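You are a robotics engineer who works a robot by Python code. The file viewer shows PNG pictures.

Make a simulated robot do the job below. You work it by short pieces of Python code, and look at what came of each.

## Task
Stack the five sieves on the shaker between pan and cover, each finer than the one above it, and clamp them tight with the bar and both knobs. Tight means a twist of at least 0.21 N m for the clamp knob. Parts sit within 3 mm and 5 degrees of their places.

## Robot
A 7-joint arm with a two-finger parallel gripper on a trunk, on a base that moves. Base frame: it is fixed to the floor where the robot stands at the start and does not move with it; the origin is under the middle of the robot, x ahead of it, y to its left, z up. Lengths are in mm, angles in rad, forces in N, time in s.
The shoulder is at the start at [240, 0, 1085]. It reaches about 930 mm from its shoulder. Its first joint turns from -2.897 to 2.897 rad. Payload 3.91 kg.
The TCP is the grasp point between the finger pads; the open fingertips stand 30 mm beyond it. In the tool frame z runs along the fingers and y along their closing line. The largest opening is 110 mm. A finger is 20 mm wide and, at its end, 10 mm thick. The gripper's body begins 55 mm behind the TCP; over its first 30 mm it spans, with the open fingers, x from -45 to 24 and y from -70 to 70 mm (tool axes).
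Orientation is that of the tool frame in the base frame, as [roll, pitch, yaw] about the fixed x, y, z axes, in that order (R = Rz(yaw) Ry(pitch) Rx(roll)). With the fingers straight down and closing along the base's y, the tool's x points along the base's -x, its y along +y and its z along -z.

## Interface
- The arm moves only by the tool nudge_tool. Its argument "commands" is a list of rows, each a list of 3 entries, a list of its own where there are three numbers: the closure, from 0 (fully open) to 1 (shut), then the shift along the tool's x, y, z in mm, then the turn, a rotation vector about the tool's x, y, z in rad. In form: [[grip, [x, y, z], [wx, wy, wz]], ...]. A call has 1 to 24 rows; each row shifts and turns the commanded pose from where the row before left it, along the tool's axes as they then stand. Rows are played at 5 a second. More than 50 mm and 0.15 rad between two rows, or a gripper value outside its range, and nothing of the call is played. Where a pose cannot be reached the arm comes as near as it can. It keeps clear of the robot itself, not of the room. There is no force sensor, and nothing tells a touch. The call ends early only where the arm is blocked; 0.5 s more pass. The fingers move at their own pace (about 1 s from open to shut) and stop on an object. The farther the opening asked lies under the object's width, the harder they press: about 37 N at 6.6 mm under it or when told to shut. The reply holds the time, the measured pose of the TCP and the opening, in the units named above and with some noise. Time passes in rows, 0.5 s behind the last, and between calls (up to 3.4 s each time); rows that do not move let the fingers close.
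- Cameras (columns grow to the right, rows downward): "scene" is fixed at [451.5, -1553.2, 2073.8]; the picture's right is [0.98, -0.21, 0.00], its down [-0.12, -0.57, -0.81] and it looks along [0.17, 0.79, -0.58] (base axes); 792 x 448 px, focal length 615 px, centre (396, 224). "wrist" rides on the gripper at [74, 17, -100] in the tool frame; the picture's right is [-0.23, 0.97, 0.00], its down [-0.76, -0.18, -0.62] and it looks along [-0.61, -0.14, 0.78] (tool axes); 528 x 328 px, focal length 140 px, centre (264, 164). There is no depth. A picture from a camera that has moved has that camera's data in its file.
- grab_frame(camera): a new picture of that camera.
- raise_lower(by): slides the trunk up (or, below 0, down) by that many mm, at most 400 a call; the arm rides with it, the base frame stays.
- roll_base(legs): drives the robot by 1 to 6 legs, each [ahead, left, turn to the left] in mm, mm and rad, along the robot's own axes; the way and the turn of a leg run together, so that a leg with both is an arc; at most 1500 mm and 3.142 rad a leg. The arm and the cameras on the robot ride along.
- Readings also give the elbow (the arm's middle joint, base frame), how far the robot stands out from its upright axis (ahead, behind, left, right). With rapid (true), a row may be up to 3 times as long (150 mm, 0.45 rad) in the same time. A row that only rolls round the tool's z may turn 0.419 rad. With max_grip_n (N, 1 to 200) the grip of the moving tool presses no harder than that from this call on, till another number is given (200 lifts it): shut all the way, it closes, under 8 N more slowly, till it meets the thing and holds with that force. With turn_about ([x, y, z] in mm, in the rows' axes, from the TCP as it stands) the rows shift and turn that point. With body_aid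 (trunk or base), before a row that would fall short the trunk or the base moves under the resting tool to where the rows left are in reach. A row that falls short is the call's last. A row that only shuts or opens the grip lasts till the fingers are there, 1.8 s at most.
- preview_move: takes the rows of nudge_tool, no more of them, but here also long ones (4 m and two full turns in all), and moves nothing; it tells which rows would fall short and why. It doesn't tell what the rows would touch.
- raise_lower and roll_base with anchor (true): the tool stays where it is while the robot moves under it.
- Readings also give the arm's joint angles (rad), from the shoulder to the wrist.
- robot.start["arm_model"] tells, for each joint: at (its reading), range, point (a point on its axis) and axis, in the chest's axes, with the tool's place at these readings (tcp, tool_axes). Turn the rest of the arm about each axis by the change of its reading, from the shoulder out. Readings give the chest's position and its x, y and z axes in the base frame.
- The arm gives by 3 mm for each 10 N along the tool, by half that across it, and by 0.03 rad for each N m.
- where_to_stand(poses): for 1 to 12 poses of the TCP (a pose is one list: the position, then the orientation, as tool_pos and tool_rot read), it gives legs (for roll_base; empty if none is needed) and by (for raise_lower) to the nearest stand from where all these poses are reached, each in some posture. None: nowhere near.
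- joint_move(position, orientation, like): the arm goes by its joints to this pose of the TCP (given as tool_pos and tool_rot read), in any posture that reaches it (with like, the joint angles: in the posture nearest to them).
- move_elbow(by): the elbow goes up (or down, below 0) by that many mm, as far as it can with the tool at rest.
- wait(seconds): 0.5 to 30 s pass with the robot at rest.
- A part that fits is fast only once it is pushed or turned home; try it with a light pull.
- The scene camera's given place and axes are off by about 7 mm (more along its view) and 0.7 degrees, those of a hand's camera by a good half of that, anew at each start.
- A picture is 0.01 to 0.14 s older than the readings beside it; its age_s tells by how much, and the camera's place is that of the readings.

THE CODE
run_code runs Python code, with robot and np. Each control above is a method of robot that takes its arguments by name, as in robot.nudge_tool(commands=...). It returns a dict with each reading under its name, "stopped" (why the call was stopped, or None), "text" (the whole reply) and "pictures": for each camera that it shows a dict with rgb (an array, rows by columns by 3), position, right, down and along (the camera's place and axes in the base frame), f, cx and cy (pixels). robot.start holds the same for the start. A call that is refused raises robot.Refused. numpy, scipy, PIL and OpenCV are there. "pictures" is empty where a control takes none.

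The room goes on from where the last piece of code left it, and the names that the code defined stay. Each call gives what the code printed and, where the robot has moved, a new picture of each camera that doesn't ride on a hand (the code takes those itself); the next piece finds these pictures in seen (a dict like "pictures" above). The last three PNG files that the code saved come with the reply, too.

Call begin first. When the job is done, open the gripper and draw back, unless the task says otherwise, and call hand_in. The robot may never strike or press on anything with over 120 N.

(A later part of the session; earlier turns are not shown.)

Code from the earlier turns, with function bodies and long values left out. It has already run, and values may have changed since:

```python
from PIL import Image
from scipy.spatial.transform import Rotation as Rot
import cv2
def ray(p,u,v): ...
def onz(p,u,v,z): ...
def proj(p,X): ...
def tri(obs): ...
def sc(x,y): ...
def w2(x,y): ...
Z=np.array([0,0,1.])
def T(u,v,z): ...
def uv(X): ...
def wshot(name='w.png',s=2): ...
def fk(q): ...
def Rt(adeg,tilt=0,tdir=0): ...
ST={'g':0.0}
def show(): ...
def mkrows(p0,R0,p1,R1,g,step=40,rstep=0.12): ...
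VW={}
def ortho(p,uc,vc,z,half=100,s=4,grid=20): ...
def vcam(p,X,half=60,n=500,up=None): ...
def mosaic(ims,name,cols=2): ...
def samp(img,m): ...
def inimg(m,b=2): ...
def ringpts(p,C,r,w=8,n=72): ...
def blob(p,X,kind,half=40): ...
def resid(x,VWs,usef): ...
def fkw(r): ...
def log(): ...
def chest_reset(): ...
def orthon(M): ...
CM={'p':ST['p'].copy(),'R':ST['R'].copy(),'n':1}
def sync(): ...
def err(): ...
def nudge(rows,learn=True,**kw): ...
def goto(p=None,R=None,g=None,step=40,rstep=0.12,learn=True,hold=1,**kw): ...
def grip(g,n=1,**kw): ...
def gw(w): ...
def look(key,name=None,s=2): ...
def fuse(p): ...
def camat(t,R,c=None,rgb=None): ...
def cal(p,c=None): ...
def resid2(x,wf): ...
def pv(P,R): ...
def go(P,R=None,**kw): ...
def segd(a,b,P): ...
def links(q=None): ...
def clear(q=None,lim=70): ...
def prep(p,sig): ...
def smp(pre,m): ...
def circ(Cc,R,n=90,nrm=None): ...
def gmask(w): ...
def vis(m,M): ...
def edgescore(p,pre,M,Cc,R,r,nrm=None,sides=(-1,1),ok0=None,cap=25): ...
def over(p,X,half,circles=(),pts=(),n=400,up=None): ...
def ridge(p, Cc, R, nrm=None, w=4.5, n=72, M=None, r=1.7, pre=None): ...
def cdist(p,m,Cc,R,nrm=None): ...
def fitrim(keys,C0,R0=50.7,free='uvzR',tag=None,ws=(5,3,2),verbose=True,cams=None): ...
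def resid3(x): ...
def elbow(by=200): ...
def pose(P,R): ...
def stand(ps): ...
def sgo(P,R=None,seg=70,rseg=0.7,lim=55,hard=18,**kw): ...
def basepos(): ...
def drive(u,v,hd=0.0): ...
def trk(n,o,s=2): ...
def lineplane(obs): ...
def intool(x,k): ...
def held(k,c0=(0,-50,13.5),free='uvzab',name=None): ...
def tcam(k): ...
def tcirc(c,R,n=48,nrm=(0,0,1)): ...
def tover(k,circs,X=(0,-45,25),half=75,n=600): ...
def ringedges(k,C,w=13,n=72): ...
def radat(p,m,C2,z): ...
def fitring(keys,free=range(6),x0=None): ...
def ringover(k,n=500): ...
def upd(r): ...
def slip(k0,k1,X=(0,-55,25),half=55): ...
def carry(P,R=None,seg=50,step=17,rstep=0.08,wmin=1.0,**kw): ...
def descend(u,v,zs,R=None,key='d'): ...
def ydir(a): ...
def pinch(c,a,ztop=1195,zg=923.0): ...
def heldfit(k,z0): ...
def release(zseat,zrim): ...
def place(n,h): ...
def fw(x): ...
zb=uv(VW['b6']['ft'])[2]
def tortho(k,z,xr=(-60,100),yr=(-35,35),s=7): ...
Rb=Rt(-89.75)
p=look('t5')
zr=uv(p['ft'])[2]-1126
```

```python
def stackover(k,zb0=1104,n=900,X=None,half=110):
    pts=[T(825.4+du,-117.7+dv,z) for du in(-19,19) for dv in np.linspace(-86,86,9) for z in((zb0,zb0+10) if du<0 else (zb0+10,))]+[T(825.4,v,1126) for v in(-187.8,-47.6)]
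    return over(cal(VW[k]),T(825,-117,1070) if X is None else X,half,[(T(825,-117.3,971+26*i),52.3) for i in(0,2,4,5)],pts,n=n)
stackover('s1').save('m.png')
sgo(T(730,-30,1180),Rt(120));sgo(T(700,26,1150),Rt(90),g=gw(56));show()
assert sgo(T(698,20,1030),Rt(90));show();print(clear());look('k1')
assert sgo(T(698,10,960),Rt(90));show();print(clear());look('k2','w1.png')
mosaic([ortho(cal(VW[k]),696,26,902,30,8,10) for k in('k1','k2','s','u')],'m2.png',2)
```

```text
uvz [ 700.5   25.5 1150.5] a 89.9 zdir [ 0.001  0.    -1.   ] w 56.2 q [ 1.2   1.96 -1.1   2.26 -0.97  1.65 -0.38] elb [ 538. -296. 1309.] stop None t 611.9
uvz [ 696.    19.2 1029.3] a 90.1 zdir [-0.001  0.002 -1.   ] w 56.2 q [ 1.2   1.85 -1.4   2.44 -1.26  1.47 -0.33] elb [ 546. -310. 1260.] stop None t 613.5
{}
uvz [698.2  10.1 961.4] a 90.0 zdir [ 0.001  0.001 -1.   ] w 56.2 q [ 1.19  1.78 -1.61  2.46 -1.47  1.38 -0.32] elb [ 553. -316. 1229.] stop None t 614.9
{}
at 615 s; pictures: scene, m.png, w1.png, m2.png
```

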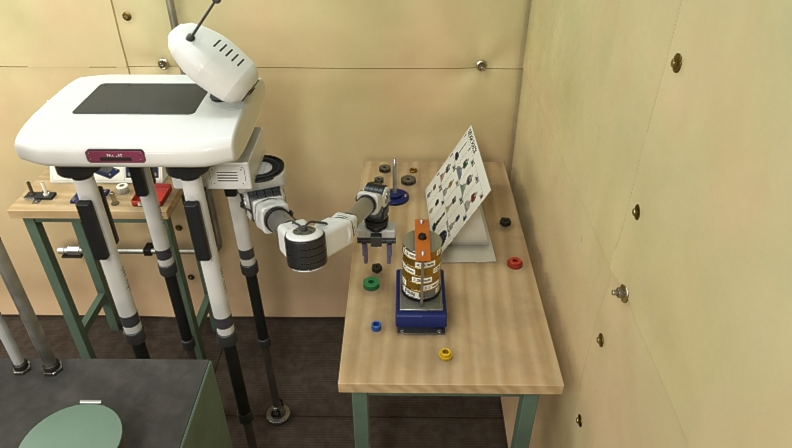

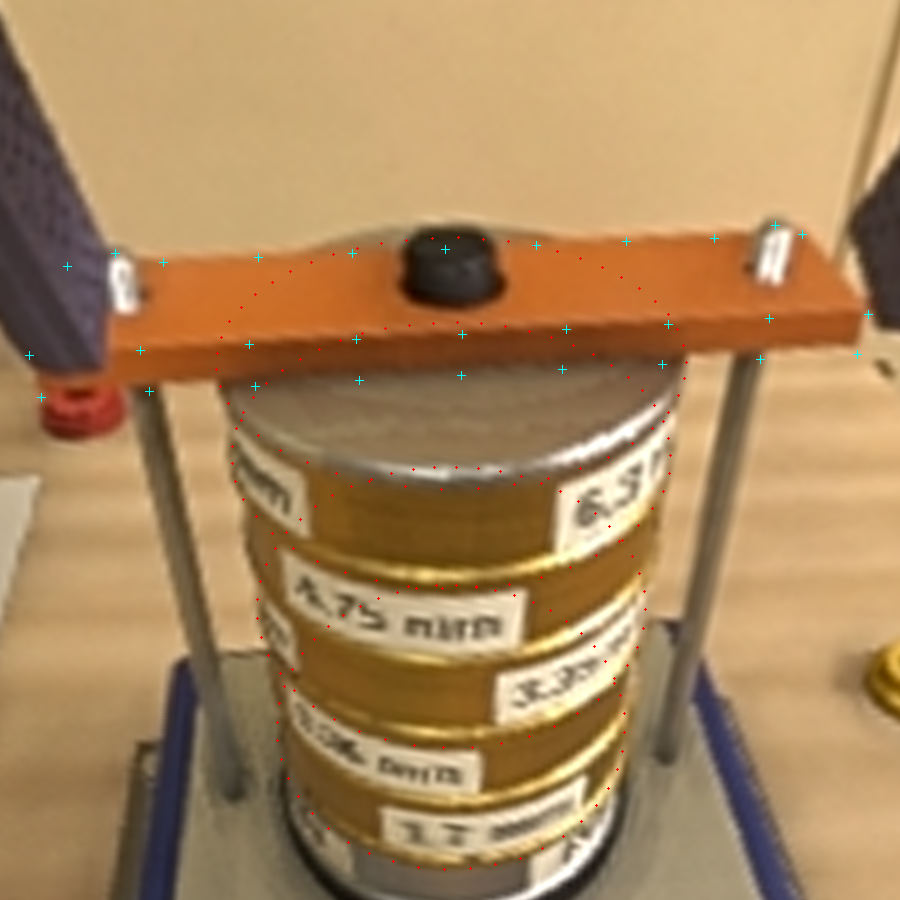

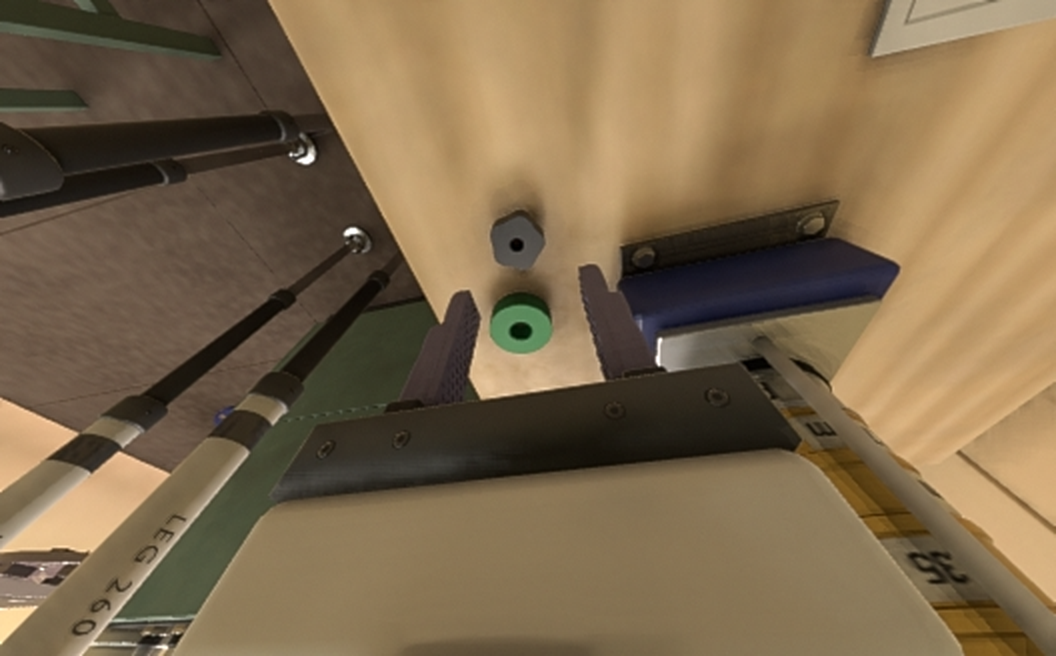

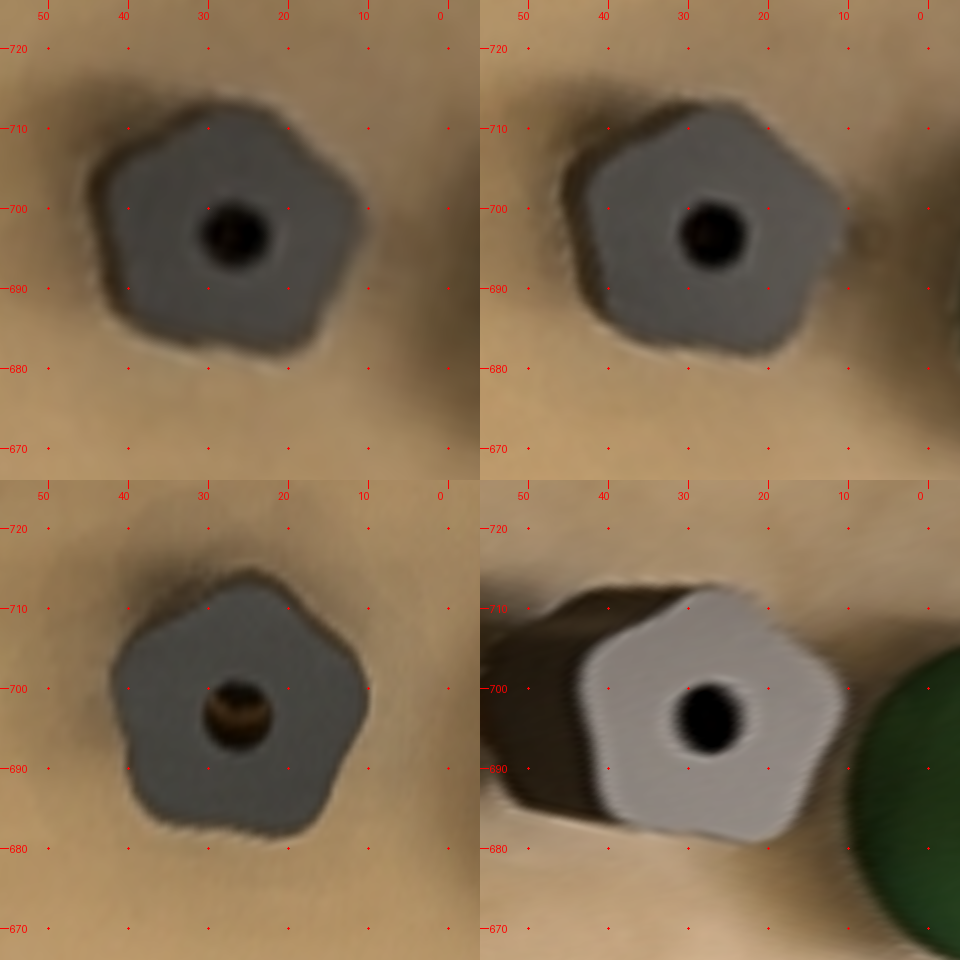

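```python
R=Rt(85)
K=T(696.6,26.6,0)+R[:,1]*1.0
goto(K+Z*945,R,step=12,g=gw(48))
goto(K+Z*917.5,R,step=8);look('k3');show();print(err(),clear())
nudge([[gw(w),[0,0,0],[0,0,0]] for w in(42,37,33)],learn=False)
grip(1,3);look('k4');print(ST['w'])
goto(CM['p']+Z*8,step=4);look('k5');print(ST['w'])
fuse(VW['k4']);zk=uv(VW['k4']['ft'])[2];print(zk)
mosaic([tortho(k,zk-902,(-30,30),(-30,30),8) for k in('k3','k4','k5')],'m.png',3)
```

```text
uvz [698.2  26.7 917.5] a 85.0 zdir [-0.001 -0.001 -1.   ] w 48.2 q [ 1.11  1.74 -1.75  2.45 -1.6   1.33 -0.15] elb [ 582. -303. 1210.] stop None t 617.2
(array([0.5, 0.1, 0. ]), array([-0.04,  0.07, -0.  ])) {}
31.9
31.9
917.5512833699664
at 620 s; pictures: scene, m.png
```

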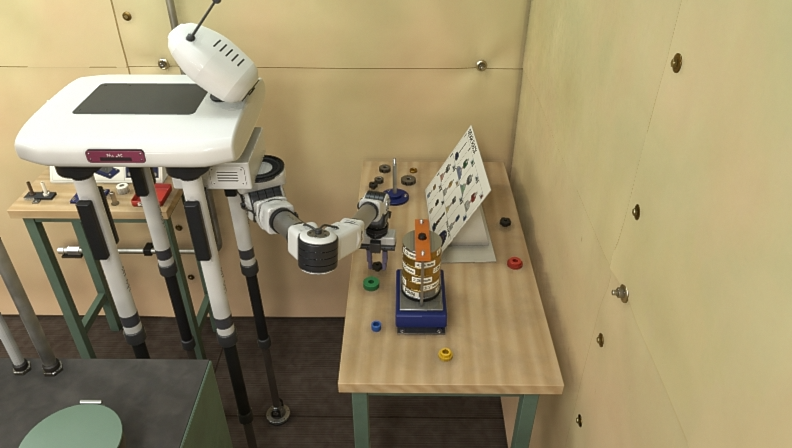

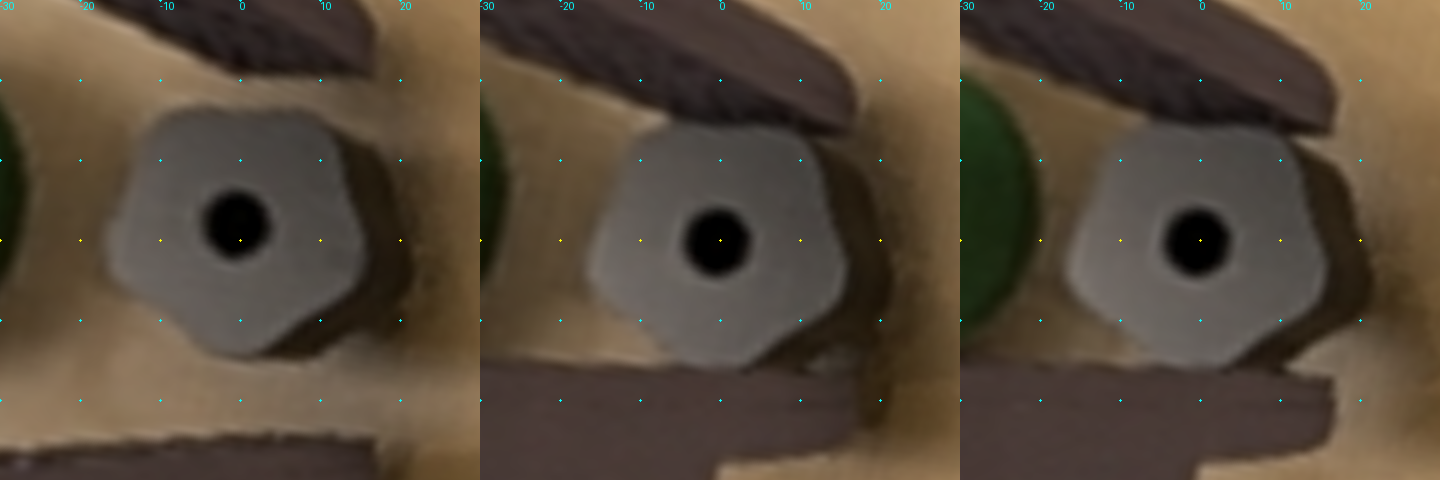

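```python
hk=np.array([-0.4,0.2,0])
RD={'L':np.array([825.4,-47.6]),'R':np.array([825.35,-187.8])}
def kpos(rod,a,z): return T(RD[rod][0],RD[rod][1],z)-Rt(a)@hk
carry(T(698,27,1190),wmin=25);carry(kpos('L',190,1190),Rt(190),wmin=25);show();p=look('k6');fuse(p);print(err())
def rodview(k,rod):
    p=VW[k];fuse(p);X=p['fR'].T@(T(*RD[rod],1126)-p['ft']);print('rod in tool',X.round(2))
    return tortho(k,X[2],(-30,30),(-30,30),8)
mosaic([rodview('k6','L'),tortho('k6',zk-902,(-30,30),(-30,30),8)],'m.png')
```

```text
uvz [ 826.3  -47.2 1189.9] a -170.1 zdir [-0.004 -0.001 -1.   ] w 31.9 q [ 1.08  1.88 -1.17  1.81 -1.16  1.87 -2.45] elb [ 582. -286. 1276.] stop None t 633.3
(array([ 1.1,  0.6, -0.1]), array([-0.03,  0.19, -0.07]))
rod in tool [ 0.63 -0.11 64.22]
at 633 s; pictures: scene, m.png
```

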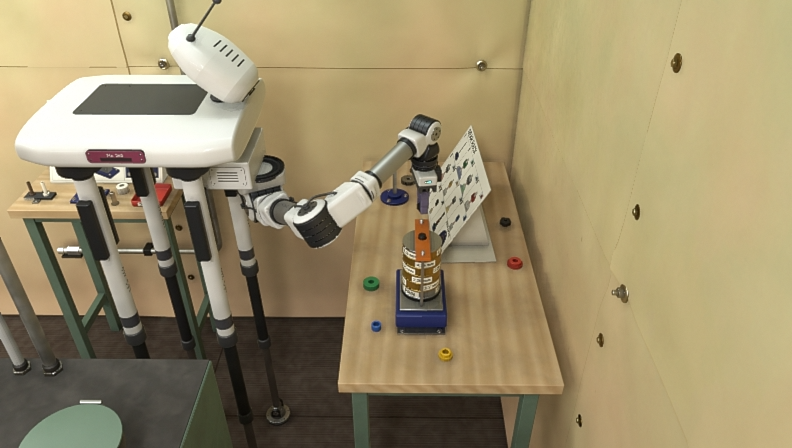

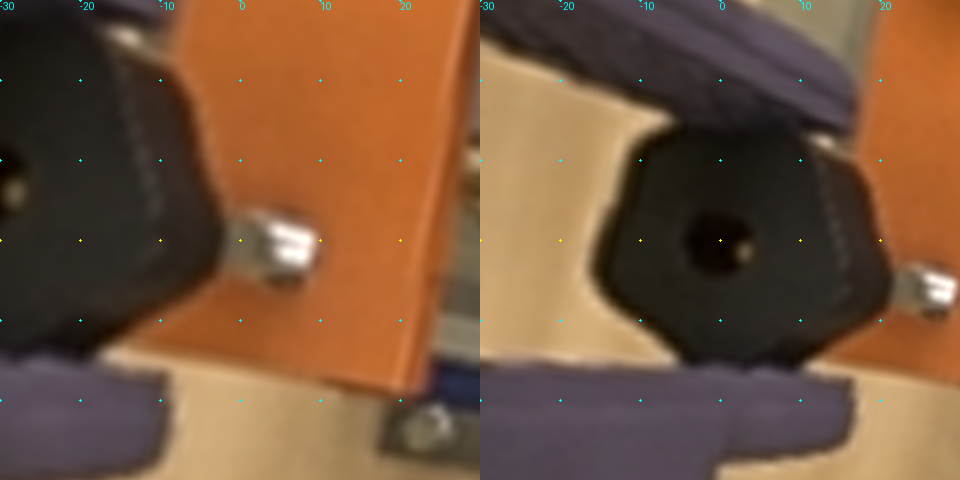

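```python
P=uv(kpos('L',190,0));P[0]-=0.5
goto(T(P[0],P[1],1172),Rt(190),step=6,learn=False)
descend(P[0],P[1],[1167,1164,1162,1160,1158,1156,1154,1152,1150],Rt(190),key='dd')
mosaic([tortho('dd',zk-902,(-30,30),(-30,30),8),tover('dd',[],X=(0,0,30),half=50,n=480)],'m.png')
```

```text
1167 err [ 0.2 -0.5  0.8] rot [-0.11  0.13 -0.2 ] w 31.9
1164 err [ 0.6 -0.2  0.8] rot [-0.07  0.15 -0.17] w 31.9
1162 err [0.6 0.9 0.4] rot [-0.1   0.11 -0.16] w 31.9
1160 err [0.6 0.5 0.7] rot [-0.1   0.12 -0.21] w 31.9
1158 err [-0.3  0.3  0.7] rot [-0.12  0.15 -0.17] w 31.8
1156 err [-0.2  0.2  2.3] rot [-0.12  0.18 -0.2 ] w 31.9
1154 err [-0.1  0.1  3.9] rot [-0.13  0.16 -0.2 ] w 31.9
held up
at 638 s; pictures: scene, m.png
```

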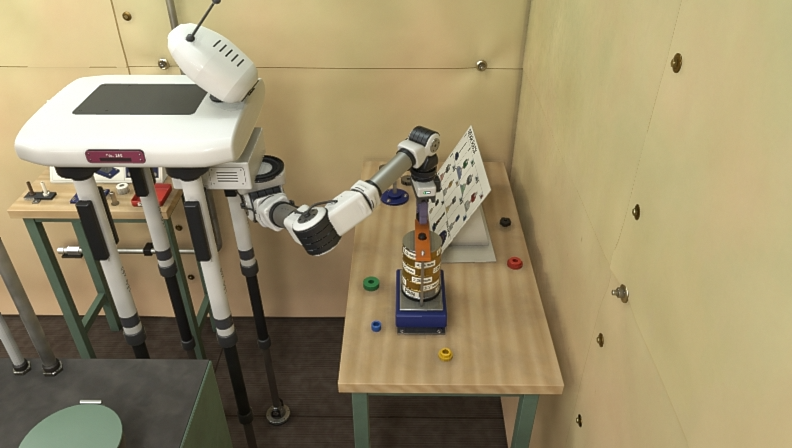

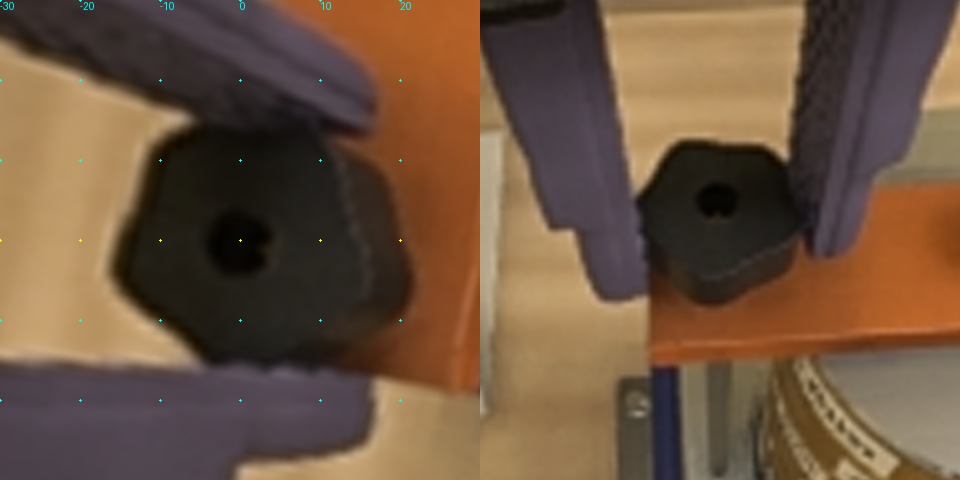

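```python
KA={'a':190.0,'z':1157.0,'c':np.array([P[0],P[1]])+uv(Rt(190)@hk)[:2]}
def kpose(a,z): return T(KA['c'][0],KA['c'][1],z)-Rt(a)@hk
def twist(a1,z1,dstep=12,g=None,hold=1,**kw):
    g=ST['g'] if g is None else g;ST['g']=g
    a0,z0=KA['a'],KA['z'];n=int(max(1,np.ceil(abs(a1-a0)/dstep)));p=CM['p'].copy();R=CM['R'].copy();rows=[]
    for i in range(1,n+1):
        a=a0+(a1-a0)*i/n;p1=kpose(a,z0+(z1-z0)*i/n);R1=Rt(a)
        rows.append([float(g),[float(c) for c in R.T@(p1-p)],[float(c) for c in Rot.from_matrix(R.T@R1).as_rotvec()]]);p,R=p1,R1
    ok=nudge(rows+[[float(g),[0,0,0],[0,0,0]]]*hold,learn=False,**kw);KA['a']=a1;KA['z']=z1
    return ok
def kstat(key='dd',pr=True):
    p=look(key);fuse(p);e=uv(p['ft']-CM['p']);er=np.degrees(uv(Rot.from_matrix(p['fR']@CM['R'].T).as_rotvec()))
    z=uv(p['ft'])[2]
    if pr: print('a',round(KA['a'],1),'zc',round(KA['z'],1),'z',z.round(1),'err',e.round(1),'rot',er.round(2),'w',ST['w'],'J7',ST['q'][6])
    return z,e,er
twist(190,1157.0,max_grip_n=15);kstat()
ims=[tortho('dd',zk-902,(-25,25),(-25,25),6)]
for i in range(6):
    twist(KA['a']-48,KA['z']);z,e,er=kstat();ims.append(tortho('dd',zk-902,(-25,25),(-25,25),6))
    KA['z']=min(KA['z'],z-1.3)
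    if er[2]>0.5: break
mosaic(ims,'m.png',4)
```

```text
a 190 zc 1157.0 z 1158.4 err [-0.2  0.2  1.4] rot [-0.12  0.19 -0.19] w 32.1 J7 -2.436
a 142 zc 1157.0 z 1157.1 err [0.2 0.6 0.1] rot [-0.12 -0.09 -0.18] w 32.1 J7 -1.644
a 94 zc 1155.8 z 1157.0 err [0.3 0.2 1.2] rot [-0.15 -0.16 -0.09] w 32.1 J7 -0.817
a 46 zc 1155.7 z 1156.8 err [0.5 0.2 1.1] rot [-0.16 -0.22 -0.05] w 32.1 J7 0.01
a -2 zc 1155.5 z 1157.4 err [0.7 0.2 1.9] rot [-0.2  -0.26  0.01] w 32.1 J7 0.84
a -50 zc 1155.5 z 1157.5 err [0.4 0.2 2. ] rot [-0.16 -0.09 -0.2 ] w 32.1 J7 1.689
a -98 zc 1155.5 z 1157.8 err [-0.1  0.3  2.2] rot [-0.23 -0.14 -0.17] w 32.1 J7 2.522
at 646 s; pictures: scene, m.png
```

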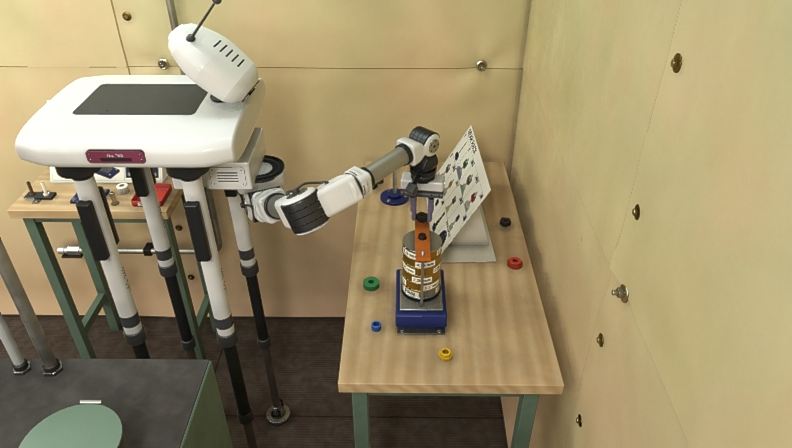

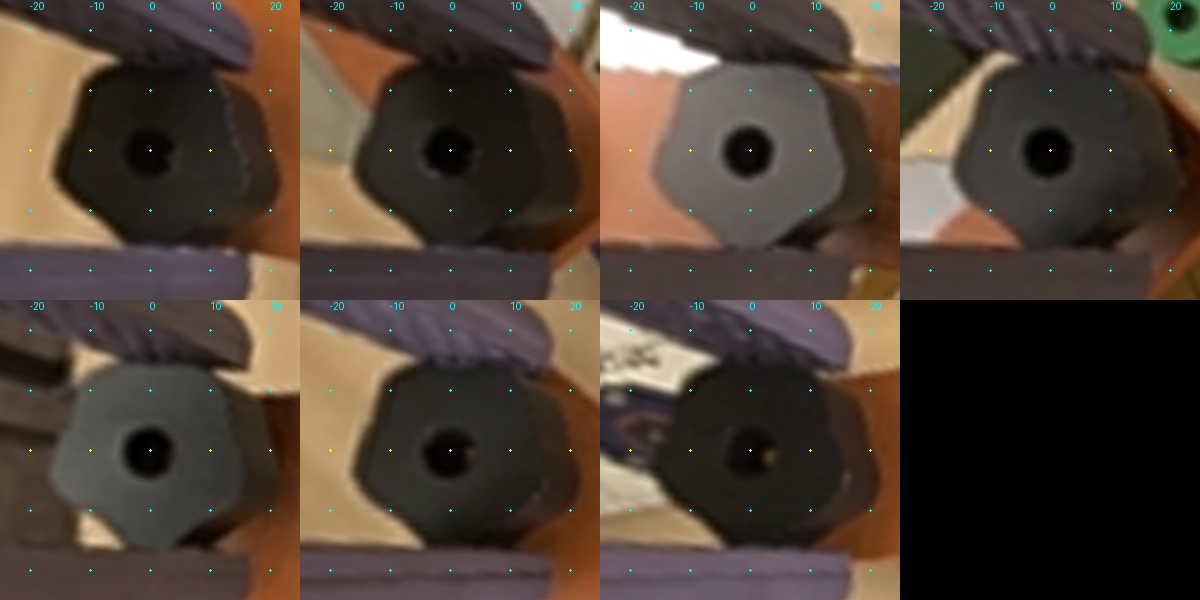

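```python
twist(KA['a'],1157.5);kstat()
twist(KA['a'],1160.5,hold=2);kstat();ims=[tortho('dd',zk-902,(-25,25),(-25,25),8)]
twist(KA['a'],1157.3);kstat();ims.append(tortho('dd',zk-902,(-25,25),(-25,25),8))
mosaic(ims,'m.png')
```

```text
a -98 zc 1157.5 z 1158.1 err [-0.   0.1  0.6] rot [-0.22 -0.1  -0.15] w 32.1 J7 2.52
a -98 zc 1160.5 z 1158.3 err [-0.3 -0.1 -2.2] rot [-0.2  -0.13 -0.01] w 32.1 J7 2.519
a -98 zc 1157.3 z 1157.9 err [-0.1  0.1  0.6] rot [-0.18 -0.15  0.03] w 32.1 J7 2.517
at 648 s; pictures: scene, m.png
```

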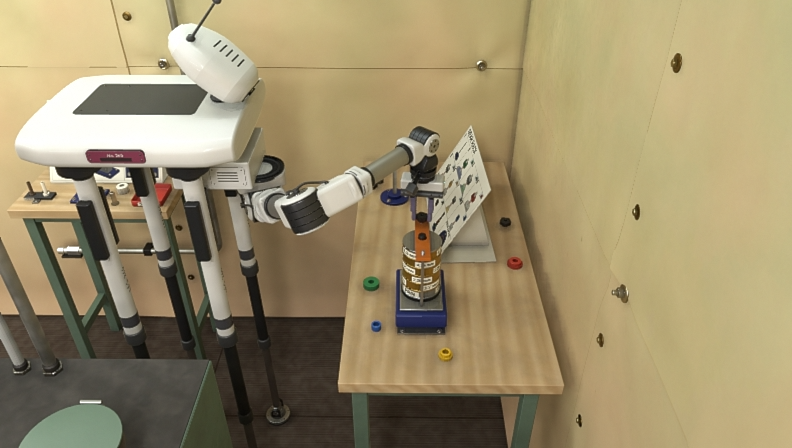

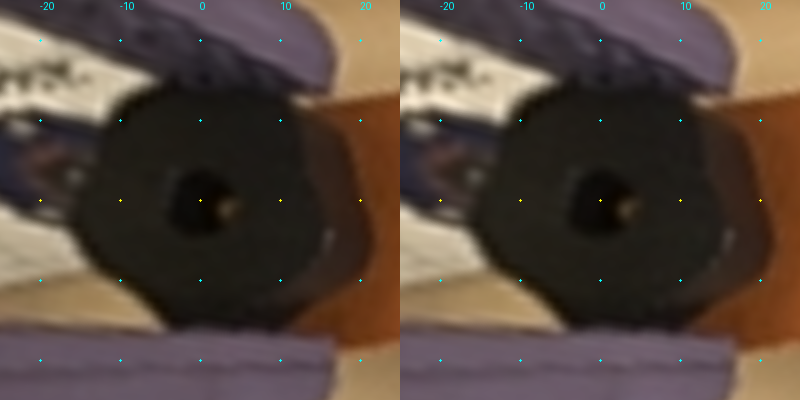

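```python
def holepx(k,X):
    p=cal(VW[k]);im=np.array(ortho(p,*uv(X),9,6,0)).astype(float).mean(2)
    yy,xx=np.mgrid[:108,:108];rr=np.hypot(xx-53.5,yy-53.5)/6
    cx=cy=53.5
    for it in range(3):
        rr=np.hypot(xx-cx,yy-cy)/6
        bg=np.median(im[(rr>5.8)&(rr<7.5)]);lo=np.percentile(im[rr<5],10)
        mk=((im<(bg+lo)/2)&(rr<6.2)).astype(np.uint8);pts=np.argwhere(mk)[:,::-1].astype(np.float32)
        (cx,cy),r=cv2.minEnclosingCircle(pts)
    u,v,z=uv(X);return proj(p,T(u+9-(cy+.5)/6,v+9-(cx+.5)/6,z))
def windback(a1,zgrip,zt):
    grip(gw(44),2);ks=[];a0=KA['a']
    for i,a in enumerate(np.linspace(a0,a1,4)):
        twist(float(a),zgrip,dstep=20);look('w%d'%i);ks.append('w%d'%i)
    X=T(*KA['c'],zt)
    for it in range(2): X,res=tri([(cal(VW[k]),*holepx(k,X)) for k in ks])
    print('knob top',uv(X).round(2),res);return uv(X)
def stroke(a1,dz,n=6,N=15,thr=0.45):
    grip(1,3,max_grip_n=N);z,e,er0=kstat();ims=[tortho('dd',15.5,(-25,25),(-25,25),4)];a0=KA['a'];z0=KA['z'];hit=False
    for i in range(1,n+1):
        twist(a0+(a1-a0)*i/n,z0-dz*i/n);z,e,er=kstat();ims.append(tortho('dd',15.5,(-25,25),(-25,25),4))
        if er[2]>thr: hit=True;break
    return hit,ims
kt=windback(190,1157.0,1142)
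hit,ims=stroke(-110,1.0)
kt=windback(190,kt[2]+14.5,kt[2]-1)
mosaic(ims,'m.png',7)
```

```text
knob top [ 825.46  -47.33 1141.03] [0.7, 0.6, 0.4, 0.6]
a 190.0 zc 1157.0 z 1158.5 err [0.3 0.8 1.5] rot [ 0.07 -0.08  0.09] w 32.1 J7 -2.457
a 140.0 zc 1156.8 z 1157.8 err [0.2 0.6 0.9] rot [-0.03 -0.15 -0.21] w 32.1 J7 -1.623
a 90.0 zc 1156.7 z 1157.4 err [0.6 0.4 0.7] rot [-0.12 -0.08  0.09] w 32.1 J7 -0.761
a 40.0 zc 1156.5 z 1157.8 err [-0.2  0.   1.3] rot [-0.05  0.08 -0.13] w 32.1 J7 0.127
a -10.0 zc 1156.3 z 1157.4 err [ 0.3 -0.1  1.1] rot [-0.1   0.07 -0.13] w 32.1 J7 0.993
a -60.0 zc 1156.2 z 1157.2 err [0.1 0.4 1. ] rot [ 0.06  0.09 -0.23] w 32.1 J7 1.862
a -110.0 zc 1156.0 z 1156.9 err [0.1 0.5 0.9] rot [ 0.06  0.   -0.13] w 32.1 J7 2.721
knob top [ 825.22  -47.28 1139.99] [0.5, 0.2, 0.3, 0.4]
at 670 s; pictures: scene, m.png
```

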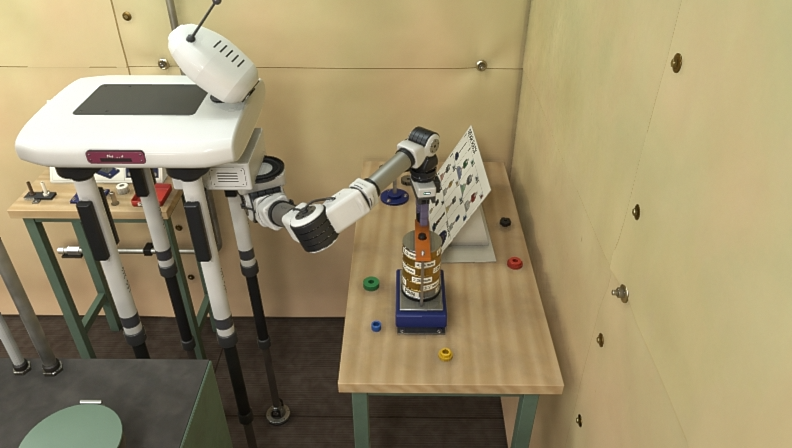

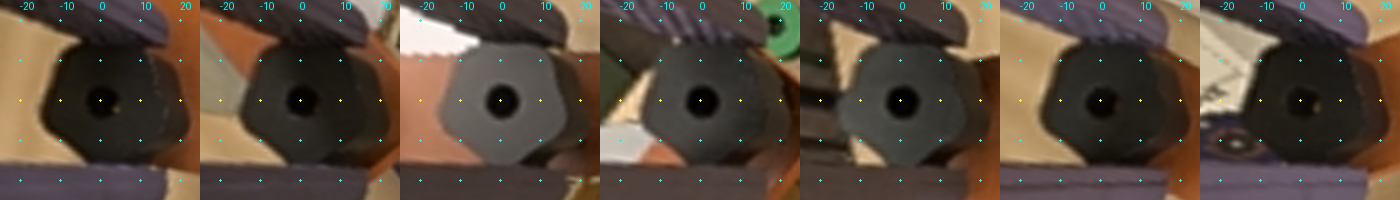

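```python
KL=dict(KA);ktL=kt
goto(CM['p']+Z*45,step=15,max_grip_n=200)
sgo(T(740,200,1200),Rt(130),g=gw(46));sgo(T(664,500,1150),Rt(90));elbow();show()
assert sgo(T(664,500,1030),Rt(90));elbow();show();print(clear());look('k1')
assert sgo(T(664,495,960),Rt(90));show();print(clear());look('k2','w1.png')
X=T(664,507,901.5)
for it in range(2): X,res=tri([(cal(VW[k]),*holepx(k,X)) for k in('k1','k2','c2','c1')])
print(uv(X),res,[uv(onz(cal(VW[k]),*holepx(k,X),901.5)) for k in('k1','k2')])
mosaic([ortho(cal(VW[k]),664,507,901.5,30,8,10) for k in('k1','k2')],'m2.png',2)
```

```text
uvz [ 663.2  499.4 1151.8] a 90.1 zdir [-0.002 -0.001 -1.   ] w 46.0 q [-0.36  2.16 -1.76  1.36 -0.96  1.54  0.08] elb [ 665.  138. 1349.] stop None t 680.3
uvz [ 662.9  498.8 1030.3] a 90.1 zdir [-0.001 -0.002 -1.   ] w 46.0 q [-0.42  2.15 -2.05  1.5  -0.91  1.22  0.08] elb [ 661.  154. 1340.] stop None t 683.1
{}
uvz [663.2 495.6 960.5] a 90.1 zdir [-0.001 -0.001 -1.   ] w 46.0 q [-0.37  1.95 -1.97  1.54 -1.15  1.22  0.18] elb [ 693.  152. 1278.] stop None t 684.6
{'hand-spindle': 60}
[665.603 507.526 901.425] [0.5, 0.9, 0.6, 0.7] [array([666.124, 507.711, 901.5  ]), array([665.308, 508.495, 901.5  ])]
at 685 s; pictures: scene, w1.png, m2.png
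```

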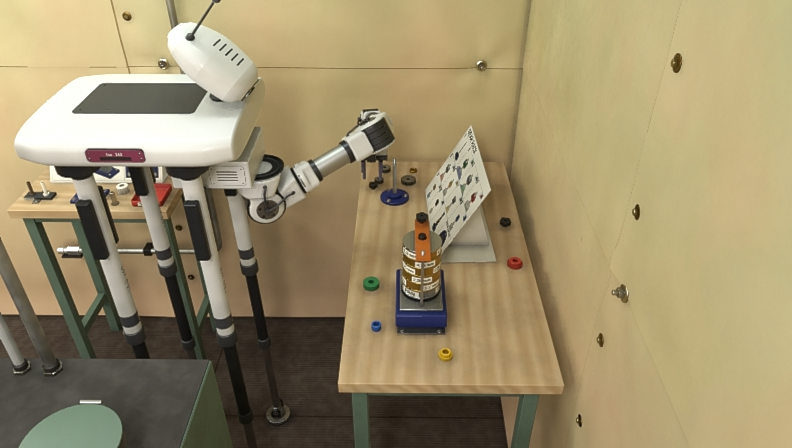

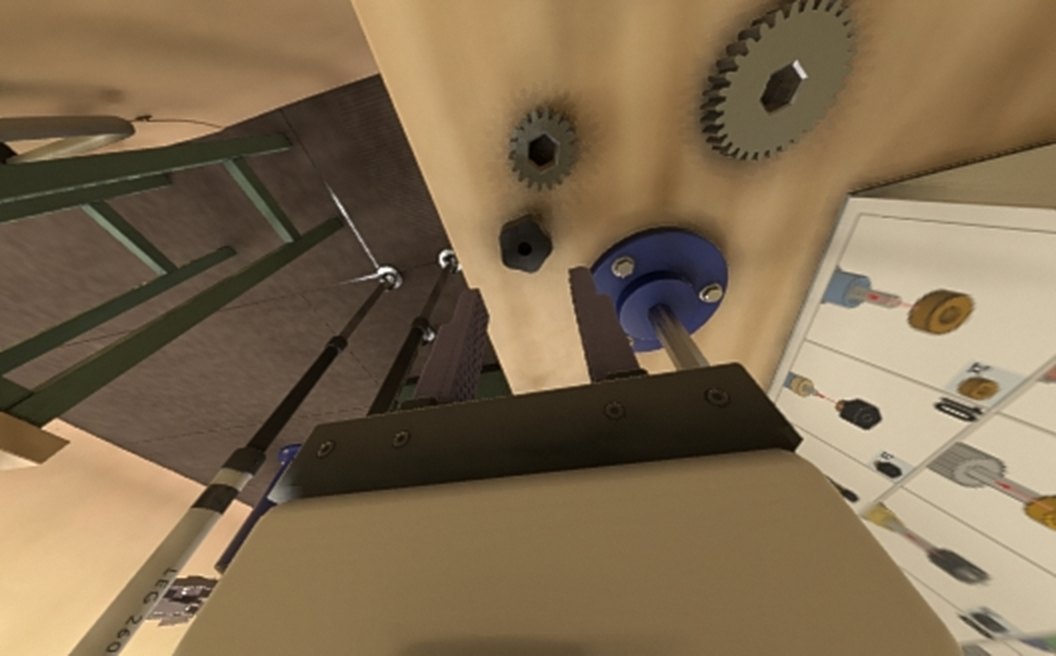

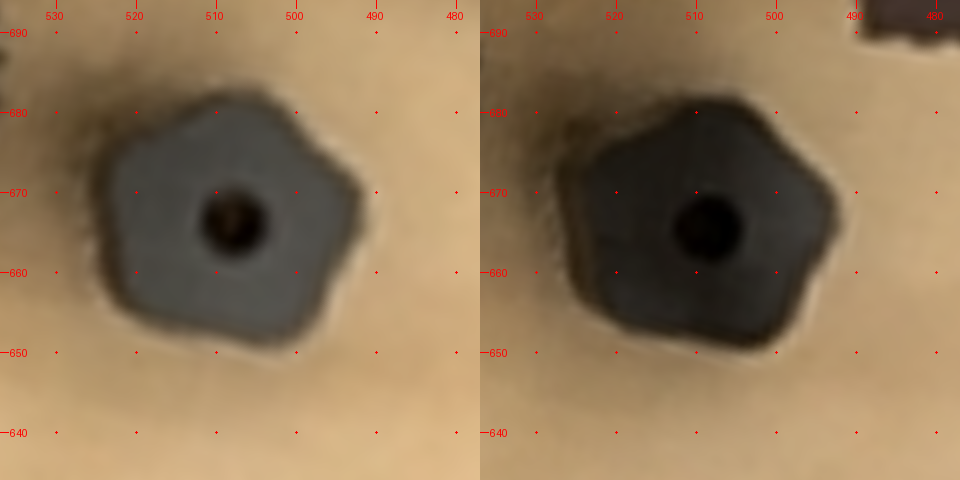

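```python
R=Rt(85);K=T(665.7,508.0,0)
goto(K+Z*945,R,step=12,g=gw(46));elbow()
goto(K+Z*917.5,R,step=8);look('k3');show();print(err(),clear())
nudge([[gw(w),[0,0,0],[0,0,0]] for w in(41,37,33)],learn=False)
grip(1,3,max_grip_n=200);look('k4');print(ST['w'])
goto(CM['p']+Z*8,step=4);look('k5');print(ST['w'])
fuse(VW['k4']);zk=uv(VW['k4']['ft'])[2];print(zk)
mosaic([tortho(k,zk-902,(-30,30),(-30,30),8) for k in('k3','k4','k5')],'m.png',3)
```

```text
uvz [664.6 507.8 916.8] a 85.3 zdir [-0.003 -0.004 -1.   ] w 46.0 q [-0.56  2.05 -2.31  1.48 -0.9   0.99  0.14] elb [ 656.  195. 1304.] stop None t 687.7
(array([-0.9, -0.2, -0.6]), array([-0.2 ,  0.15,  0.28])) {'hand-spindle': 66}
31.6
31.6
917.3053684314608
at 691 s; pictures: scene, m.png
```

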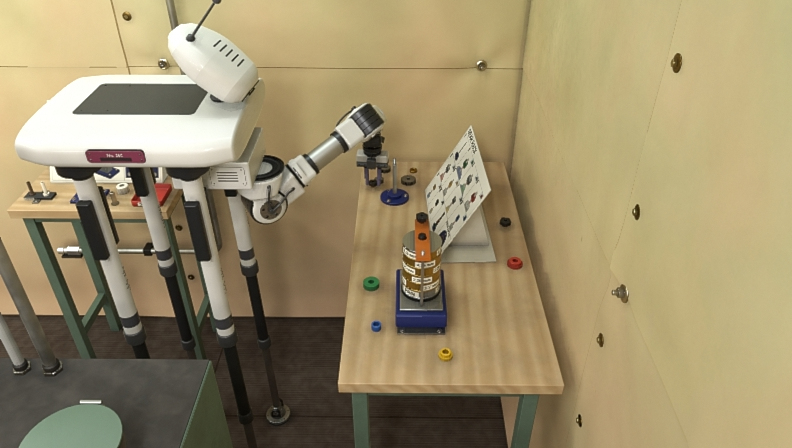

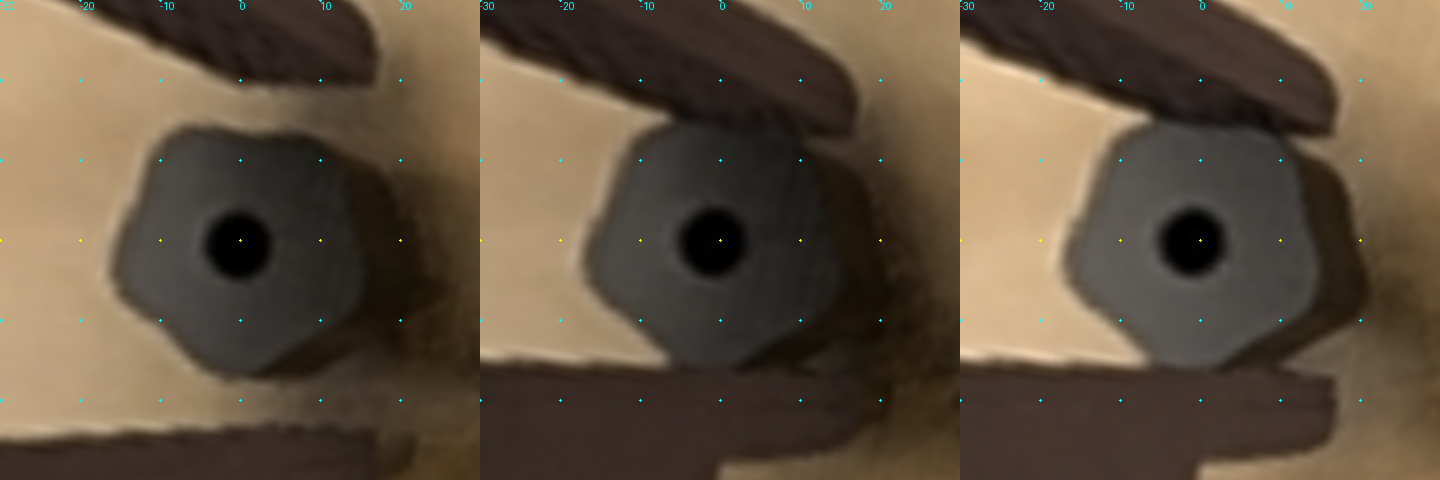

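```python
hk=np.array([-0.9,0.2,0])
carry(T(662,508,1130),wmin=25);carry(T(720,250,1195),Rt(110),wmin=25);carry(T(760,-150,1195),Rt(150),wmin=25)
carry(kpos('R',180,1192),Rt(180),wmin=25);show();p=look('k6');fuse(p);print(err())
mosaic([rodview('k6','R'),tortho('k6',zk-902,(-30,30),(-30,30),8)],'m.png')
```

```text
uvz [ 825.  -187.9 1192.3] a 179.9 zdir [ 0.001  0.003 -1.   ] w 31.6 q [ 1.3   1.85 -1.18  1.69 -1.22  1.9  -2.63] elb [ 516. -323. 1268.] stop None t 714.3
(array([0.4, 0.1, 0.3]), array([ 0.14, -0.06, -0.09]))
rod in tool [-0.25 -0.28 66.2 ]
at 714 s; pictures: scene, m.png
```

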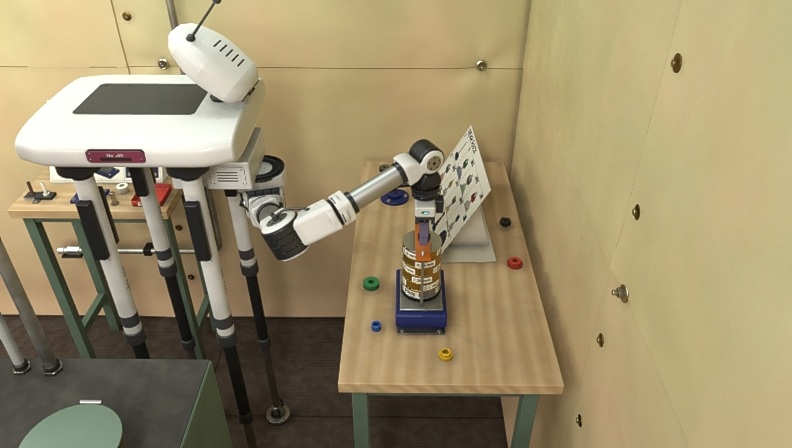

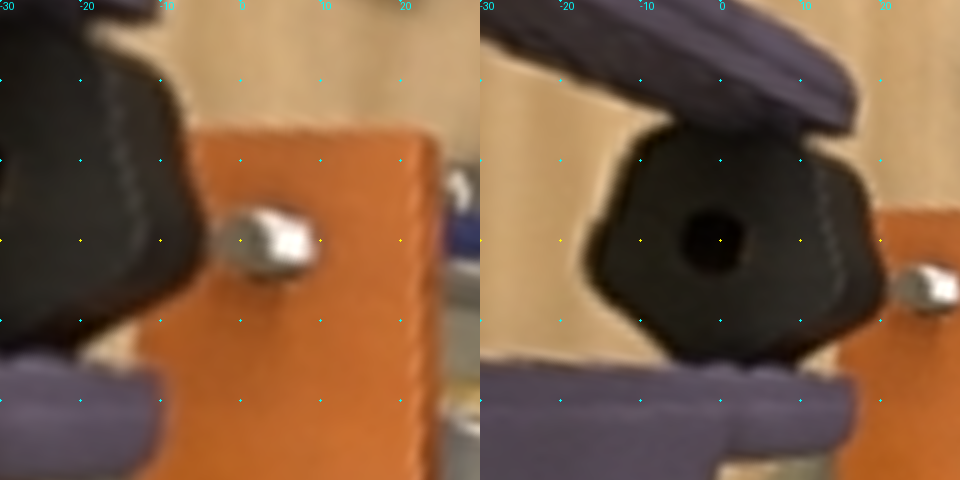

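```python
P=uv(kpos('R',180,0));P[0]-=0.3
goto(T(P[0],P[1],1172),Rt(180),step=6,learn=False)
descend(P[0],P[1],[1167,1164,1162,1160,1158,1156,1154],Rt(180),key='dd')
mosaic([tortho('dd',zk-902,(-30,30),(-30,30),8),tover('dd',[],X=(0,0,30),half=50,n=480)],'m.png')
```

```text
1167 err [ 0.2  0.5 -0.5] rot [ 0.18 -0.04 -0.18] w 31.6
1164 err [-0.5  1.7 -1. ] rot [ 0.09 -0.08 -0.22] w 31.6
1162 err [-0.4  0.4 -0.3] rot [ 0.19 -0.1  -0.22] w 31.6
1160 err [-0.2  0.5 -0.6] rot [ 0.14 -0.06 -0.16] w 31.6
1158 err [-0.7  0.7 -0.1] rot [ 0.08 -0.01 -0.2 ] w 31.6
1156 err [-0.5  0.5  1.3] rot [ 0.09  0.01 -0.2 ] w 31.6
1154 err [-0.4  0.6  3.1] rot [ 0.1  -0.05 -0.2 ] w 31.6
at 719 s; pictures: scene, m.png
```

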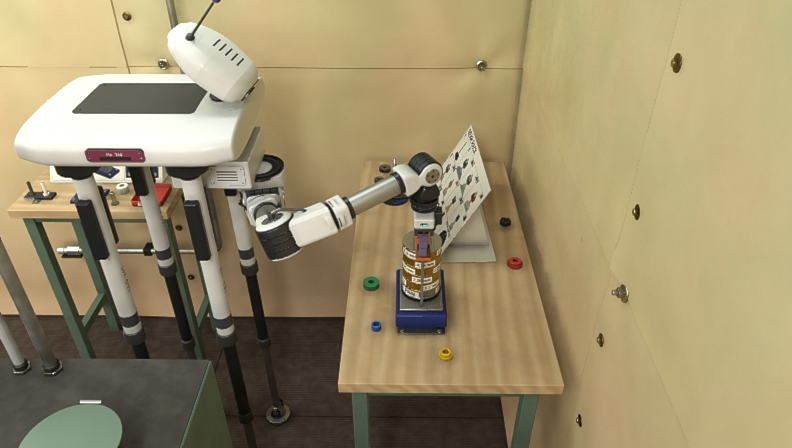

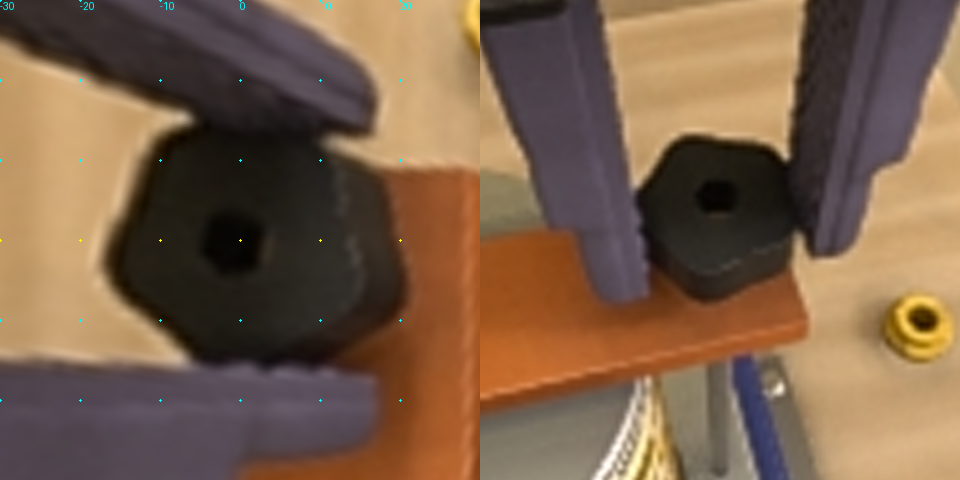

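```python
KA={'a':180.0,'z':1156.0,'c':np.array([P[0],P[1]])+uv(Rt(180)@hk)[:2]}
twist(180,1156.0,max_grip_n=15)
hit,ims=stroke(-120,1.0)
twist(KA['a'],1159.5,hold=2);kstat();twist(KA['a'],1156.3);kstat()
hk=np.array([0.,0.,0]);KA['c']=np.array([825.3,-187.8])
kt=windback(180,1156.0,1141)
hit,ims2=stroke(-120,1.0)
kt=windback(180,1155.0,kt[2]-1)
mosaic(ims+ims2,'m.png',7)
```

```text
a 180 zc 1156.0 z 1157.4 err [-0.6  0.9  1.4] rot [ 0.02 -0.08 -0.16] w 32.1 J7 -2.635
a 130.0 zc 1155.8 z 1157.7 err [-0.4  1.   1.9] rot [-0.   -0.19  0.19] w 32.1 J7 -1.812
a 80.0 zc 1155.7 z 1157.3 err [0.6 1.4 1.6] rot [-0.19 -0.15  0.27] w 32.1 J7 -0.944
a 30.0 zc 1155.5 z 1157.5 err [0.9 0.7 2. ] rot [-0.13 -0.3   0.3 ] w 32.1 J7 -0.073
a -20.0 zc 1155.3 z 1156.2 err [ 0.5 -0.2  0.9] rot [-0.12 -0.05  0.16] w 32.1 J7 0.799
a -70.0 zc 1155.2 z 1156.6 err [0.1 0.1 1.4] rot [-0.15 -0.18  0.14] w 32.1 J7 1.67
a -120.0 zc 1155.0 z 1156.2 err [-0.5  0.1  1.2] rot [ 0.04 -0.22 -0.25] w 32.1 J7 2.548
a -120.0 zc 1159.5 z 1157.2 err [-0.6  0.3 -2.3] rot [ 0.08  0.03 -0.25] w 32.1 J7 2.546
a -120.0 zc 1156.3 z 1156.7 err [-0.4  0.4  0.4] rot [ 0.06 -0.01 -0.23] w 32.1 J7 2.546
knob top [ 825.07 -187.58 1140.85] [0.6, 0.3, 0.6, 0.2]
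a 180.0 zc 1156.0 z 1156.0 err [-0.3  0.4  0. ] rot [-0.11  0.05  0.23] w 30.8 J7 -2.634
a 130.0 zc 1155.8 z 1155.7 err [-0.1  0.4 -0.2] rot [ 0.03  0.17 -0.08] w 30.8 J7 -1.794
a 80.0 zc 1155.7 z 1155.3 err [-0.1  0.1 -0.4] rot [ 0.13  0.18 -0.05] w 30.8 J7 -0.951
a 30.0 zc 1155.5 z 1155.2 err [-0.2  0.2 -0.3] rot [ 0.13 -0.06 -0.08] w 30.8 J7 -0.065
a -20.0 zc 1155.3 z 1155.6 err [-0.3  0.2  0.3] rot [ 0.03  0.24 -0.15] w 30.8 J7 0.805
a -70.0 zc 1155.2 z 1155.3 err [-0.2  0.5  0.1] rot [0.05 0.02 0.04] w 30.8 J7 1.674
a -120.0 zc 1155.0 z 1155.3 err [0.7 0.4 0.3] rot [0.13 0.06 0.19] w 30.8 J7 2.543
knob top [ 825.12 -187.46 1139.62] [0.4, 0.3, 0.4, 0.3]
at 753 s; pictures: scene, m.png
```

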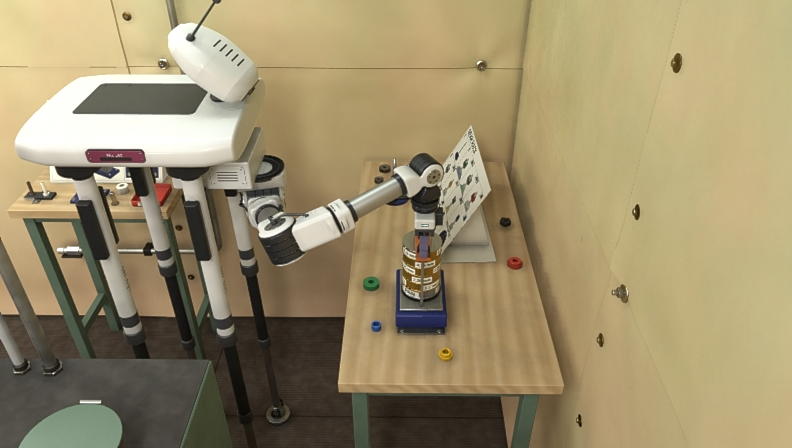

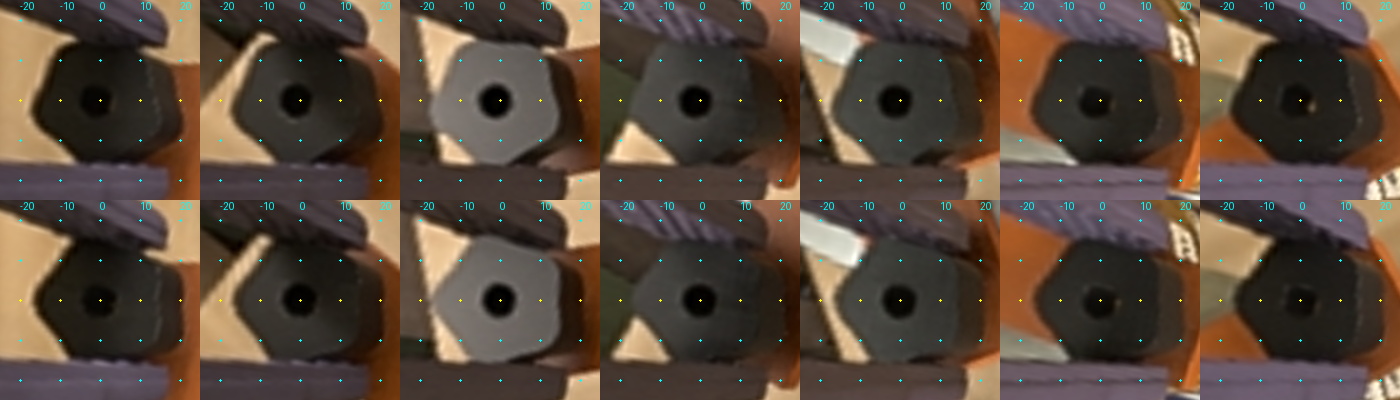

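```python
def switch(new,zt):
    global KA
    grip(gw(46),2);goto(CM['p']+Z*45,step=15,learn=True)
    KA=new;goto(kpose(KA['a'],1200),Rt(KA['a']),step=30);goto(kpose(KA['a'],1175),step=15)
    KA['z']=zt+15;goto(kpose(KA['a'],KA['z']),step=8)
def qstroke(a1,dz,n=6,N=15,thr=0.5):
    grip(1,3,max_grip_n=N);L=[kstat(pr=False)];ims=[tortho('dd',15.5,(-25,25),(-25,25),4)];a0=KA['a'];z0=KA['z'];hit=False
    for i in range(1,n+1):
        twist(a0+(a1-a0)*i/n,z0-dz*i/n);L.append(kstat(pr=False));ims.append(tortho('dd',15.5,(-25,25),(-25,25),4))
        if L[-1][2][2]>thr: hit=True;break
    print('a',a0,'->',KA['a'],'lag',[round(float(l[2][2]),2) for l in L],'dz',[round(float(l[1][2]),1) for l in L],'w',ST['w'],'HIT' if hit else '')
    return hit,ims
IM=[]
for s in range(2):
    hit,ims=qstroke(-108,1.0);IM+=ims+[Image.new('RGB',(200,200))]*(7-len(ims));kt=windback(180,KA['z'],kt[2]-1)
    if hit: break
KR=KA;ktR=kt
KL['c']=np.array([825.35,-47.4]);KL['a']=190.
switch(KL,ktL[2]);kt=ktL
for s in range(2):
    hit,ims=qstroke(-98,1.0);IM+=ims+[Image.new('RGB',(200,200))]*(7-len(ims));kt=windback(190,KA['z'],kt[2]-1)
    if hit: break
ktL=kt
mosaic(IM,'m.png',7)
```

```text
a 180.0 -> -108.0 lag [0.17, -0.33, -0.26, -0.06, 0.07, -0.18, -0.13] dz [1.5, 1.5, 0.9, 1.2, 1.6, 1.6, 2.3] w 31.7 
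knob top [ 825.27 -187.33 1138.59] [0.4, 0.4, 0.5, 0.1]
a 180.0 -> -108.0 lag [-0.02, 0.1, -0.07, 0.01, -0.13, -0.21, 0.09] dz [1.9, 2.1, 2.5, 2.4, 2.7, 2.5, 2.2] w 31.0 
knob top [ 824.97 -187.51 1137.4 ] [0.4, 0.3, 0.0, 0.3]
a 190.0 -> -98.0 lag [0.11, -0.29, -0.0, -0.22, -0.31, -0.21, -0.03] dz [1.8, 2.2, 2.0, 2.0, 2.1, 1.6, 1.5] w 31.0 
knob top [ 824.91  -47.56 1139.03] [0.6, 0.1, 0.5, 0.3]
a 190.0 -> -98.0 lag [0.03, -0.16, -0.19, -0.23, -0.28, -0.18, -0.22] dz [2.5, 2.1, 2.5, 2.6, 2.7, 2.4, 3.1] w 30.9 
knob top [ 824.94  -47.45 1137.68] [0.2, 0.2, 0.3, 0.2]
at 822 s; pictures: scene, m.png
```

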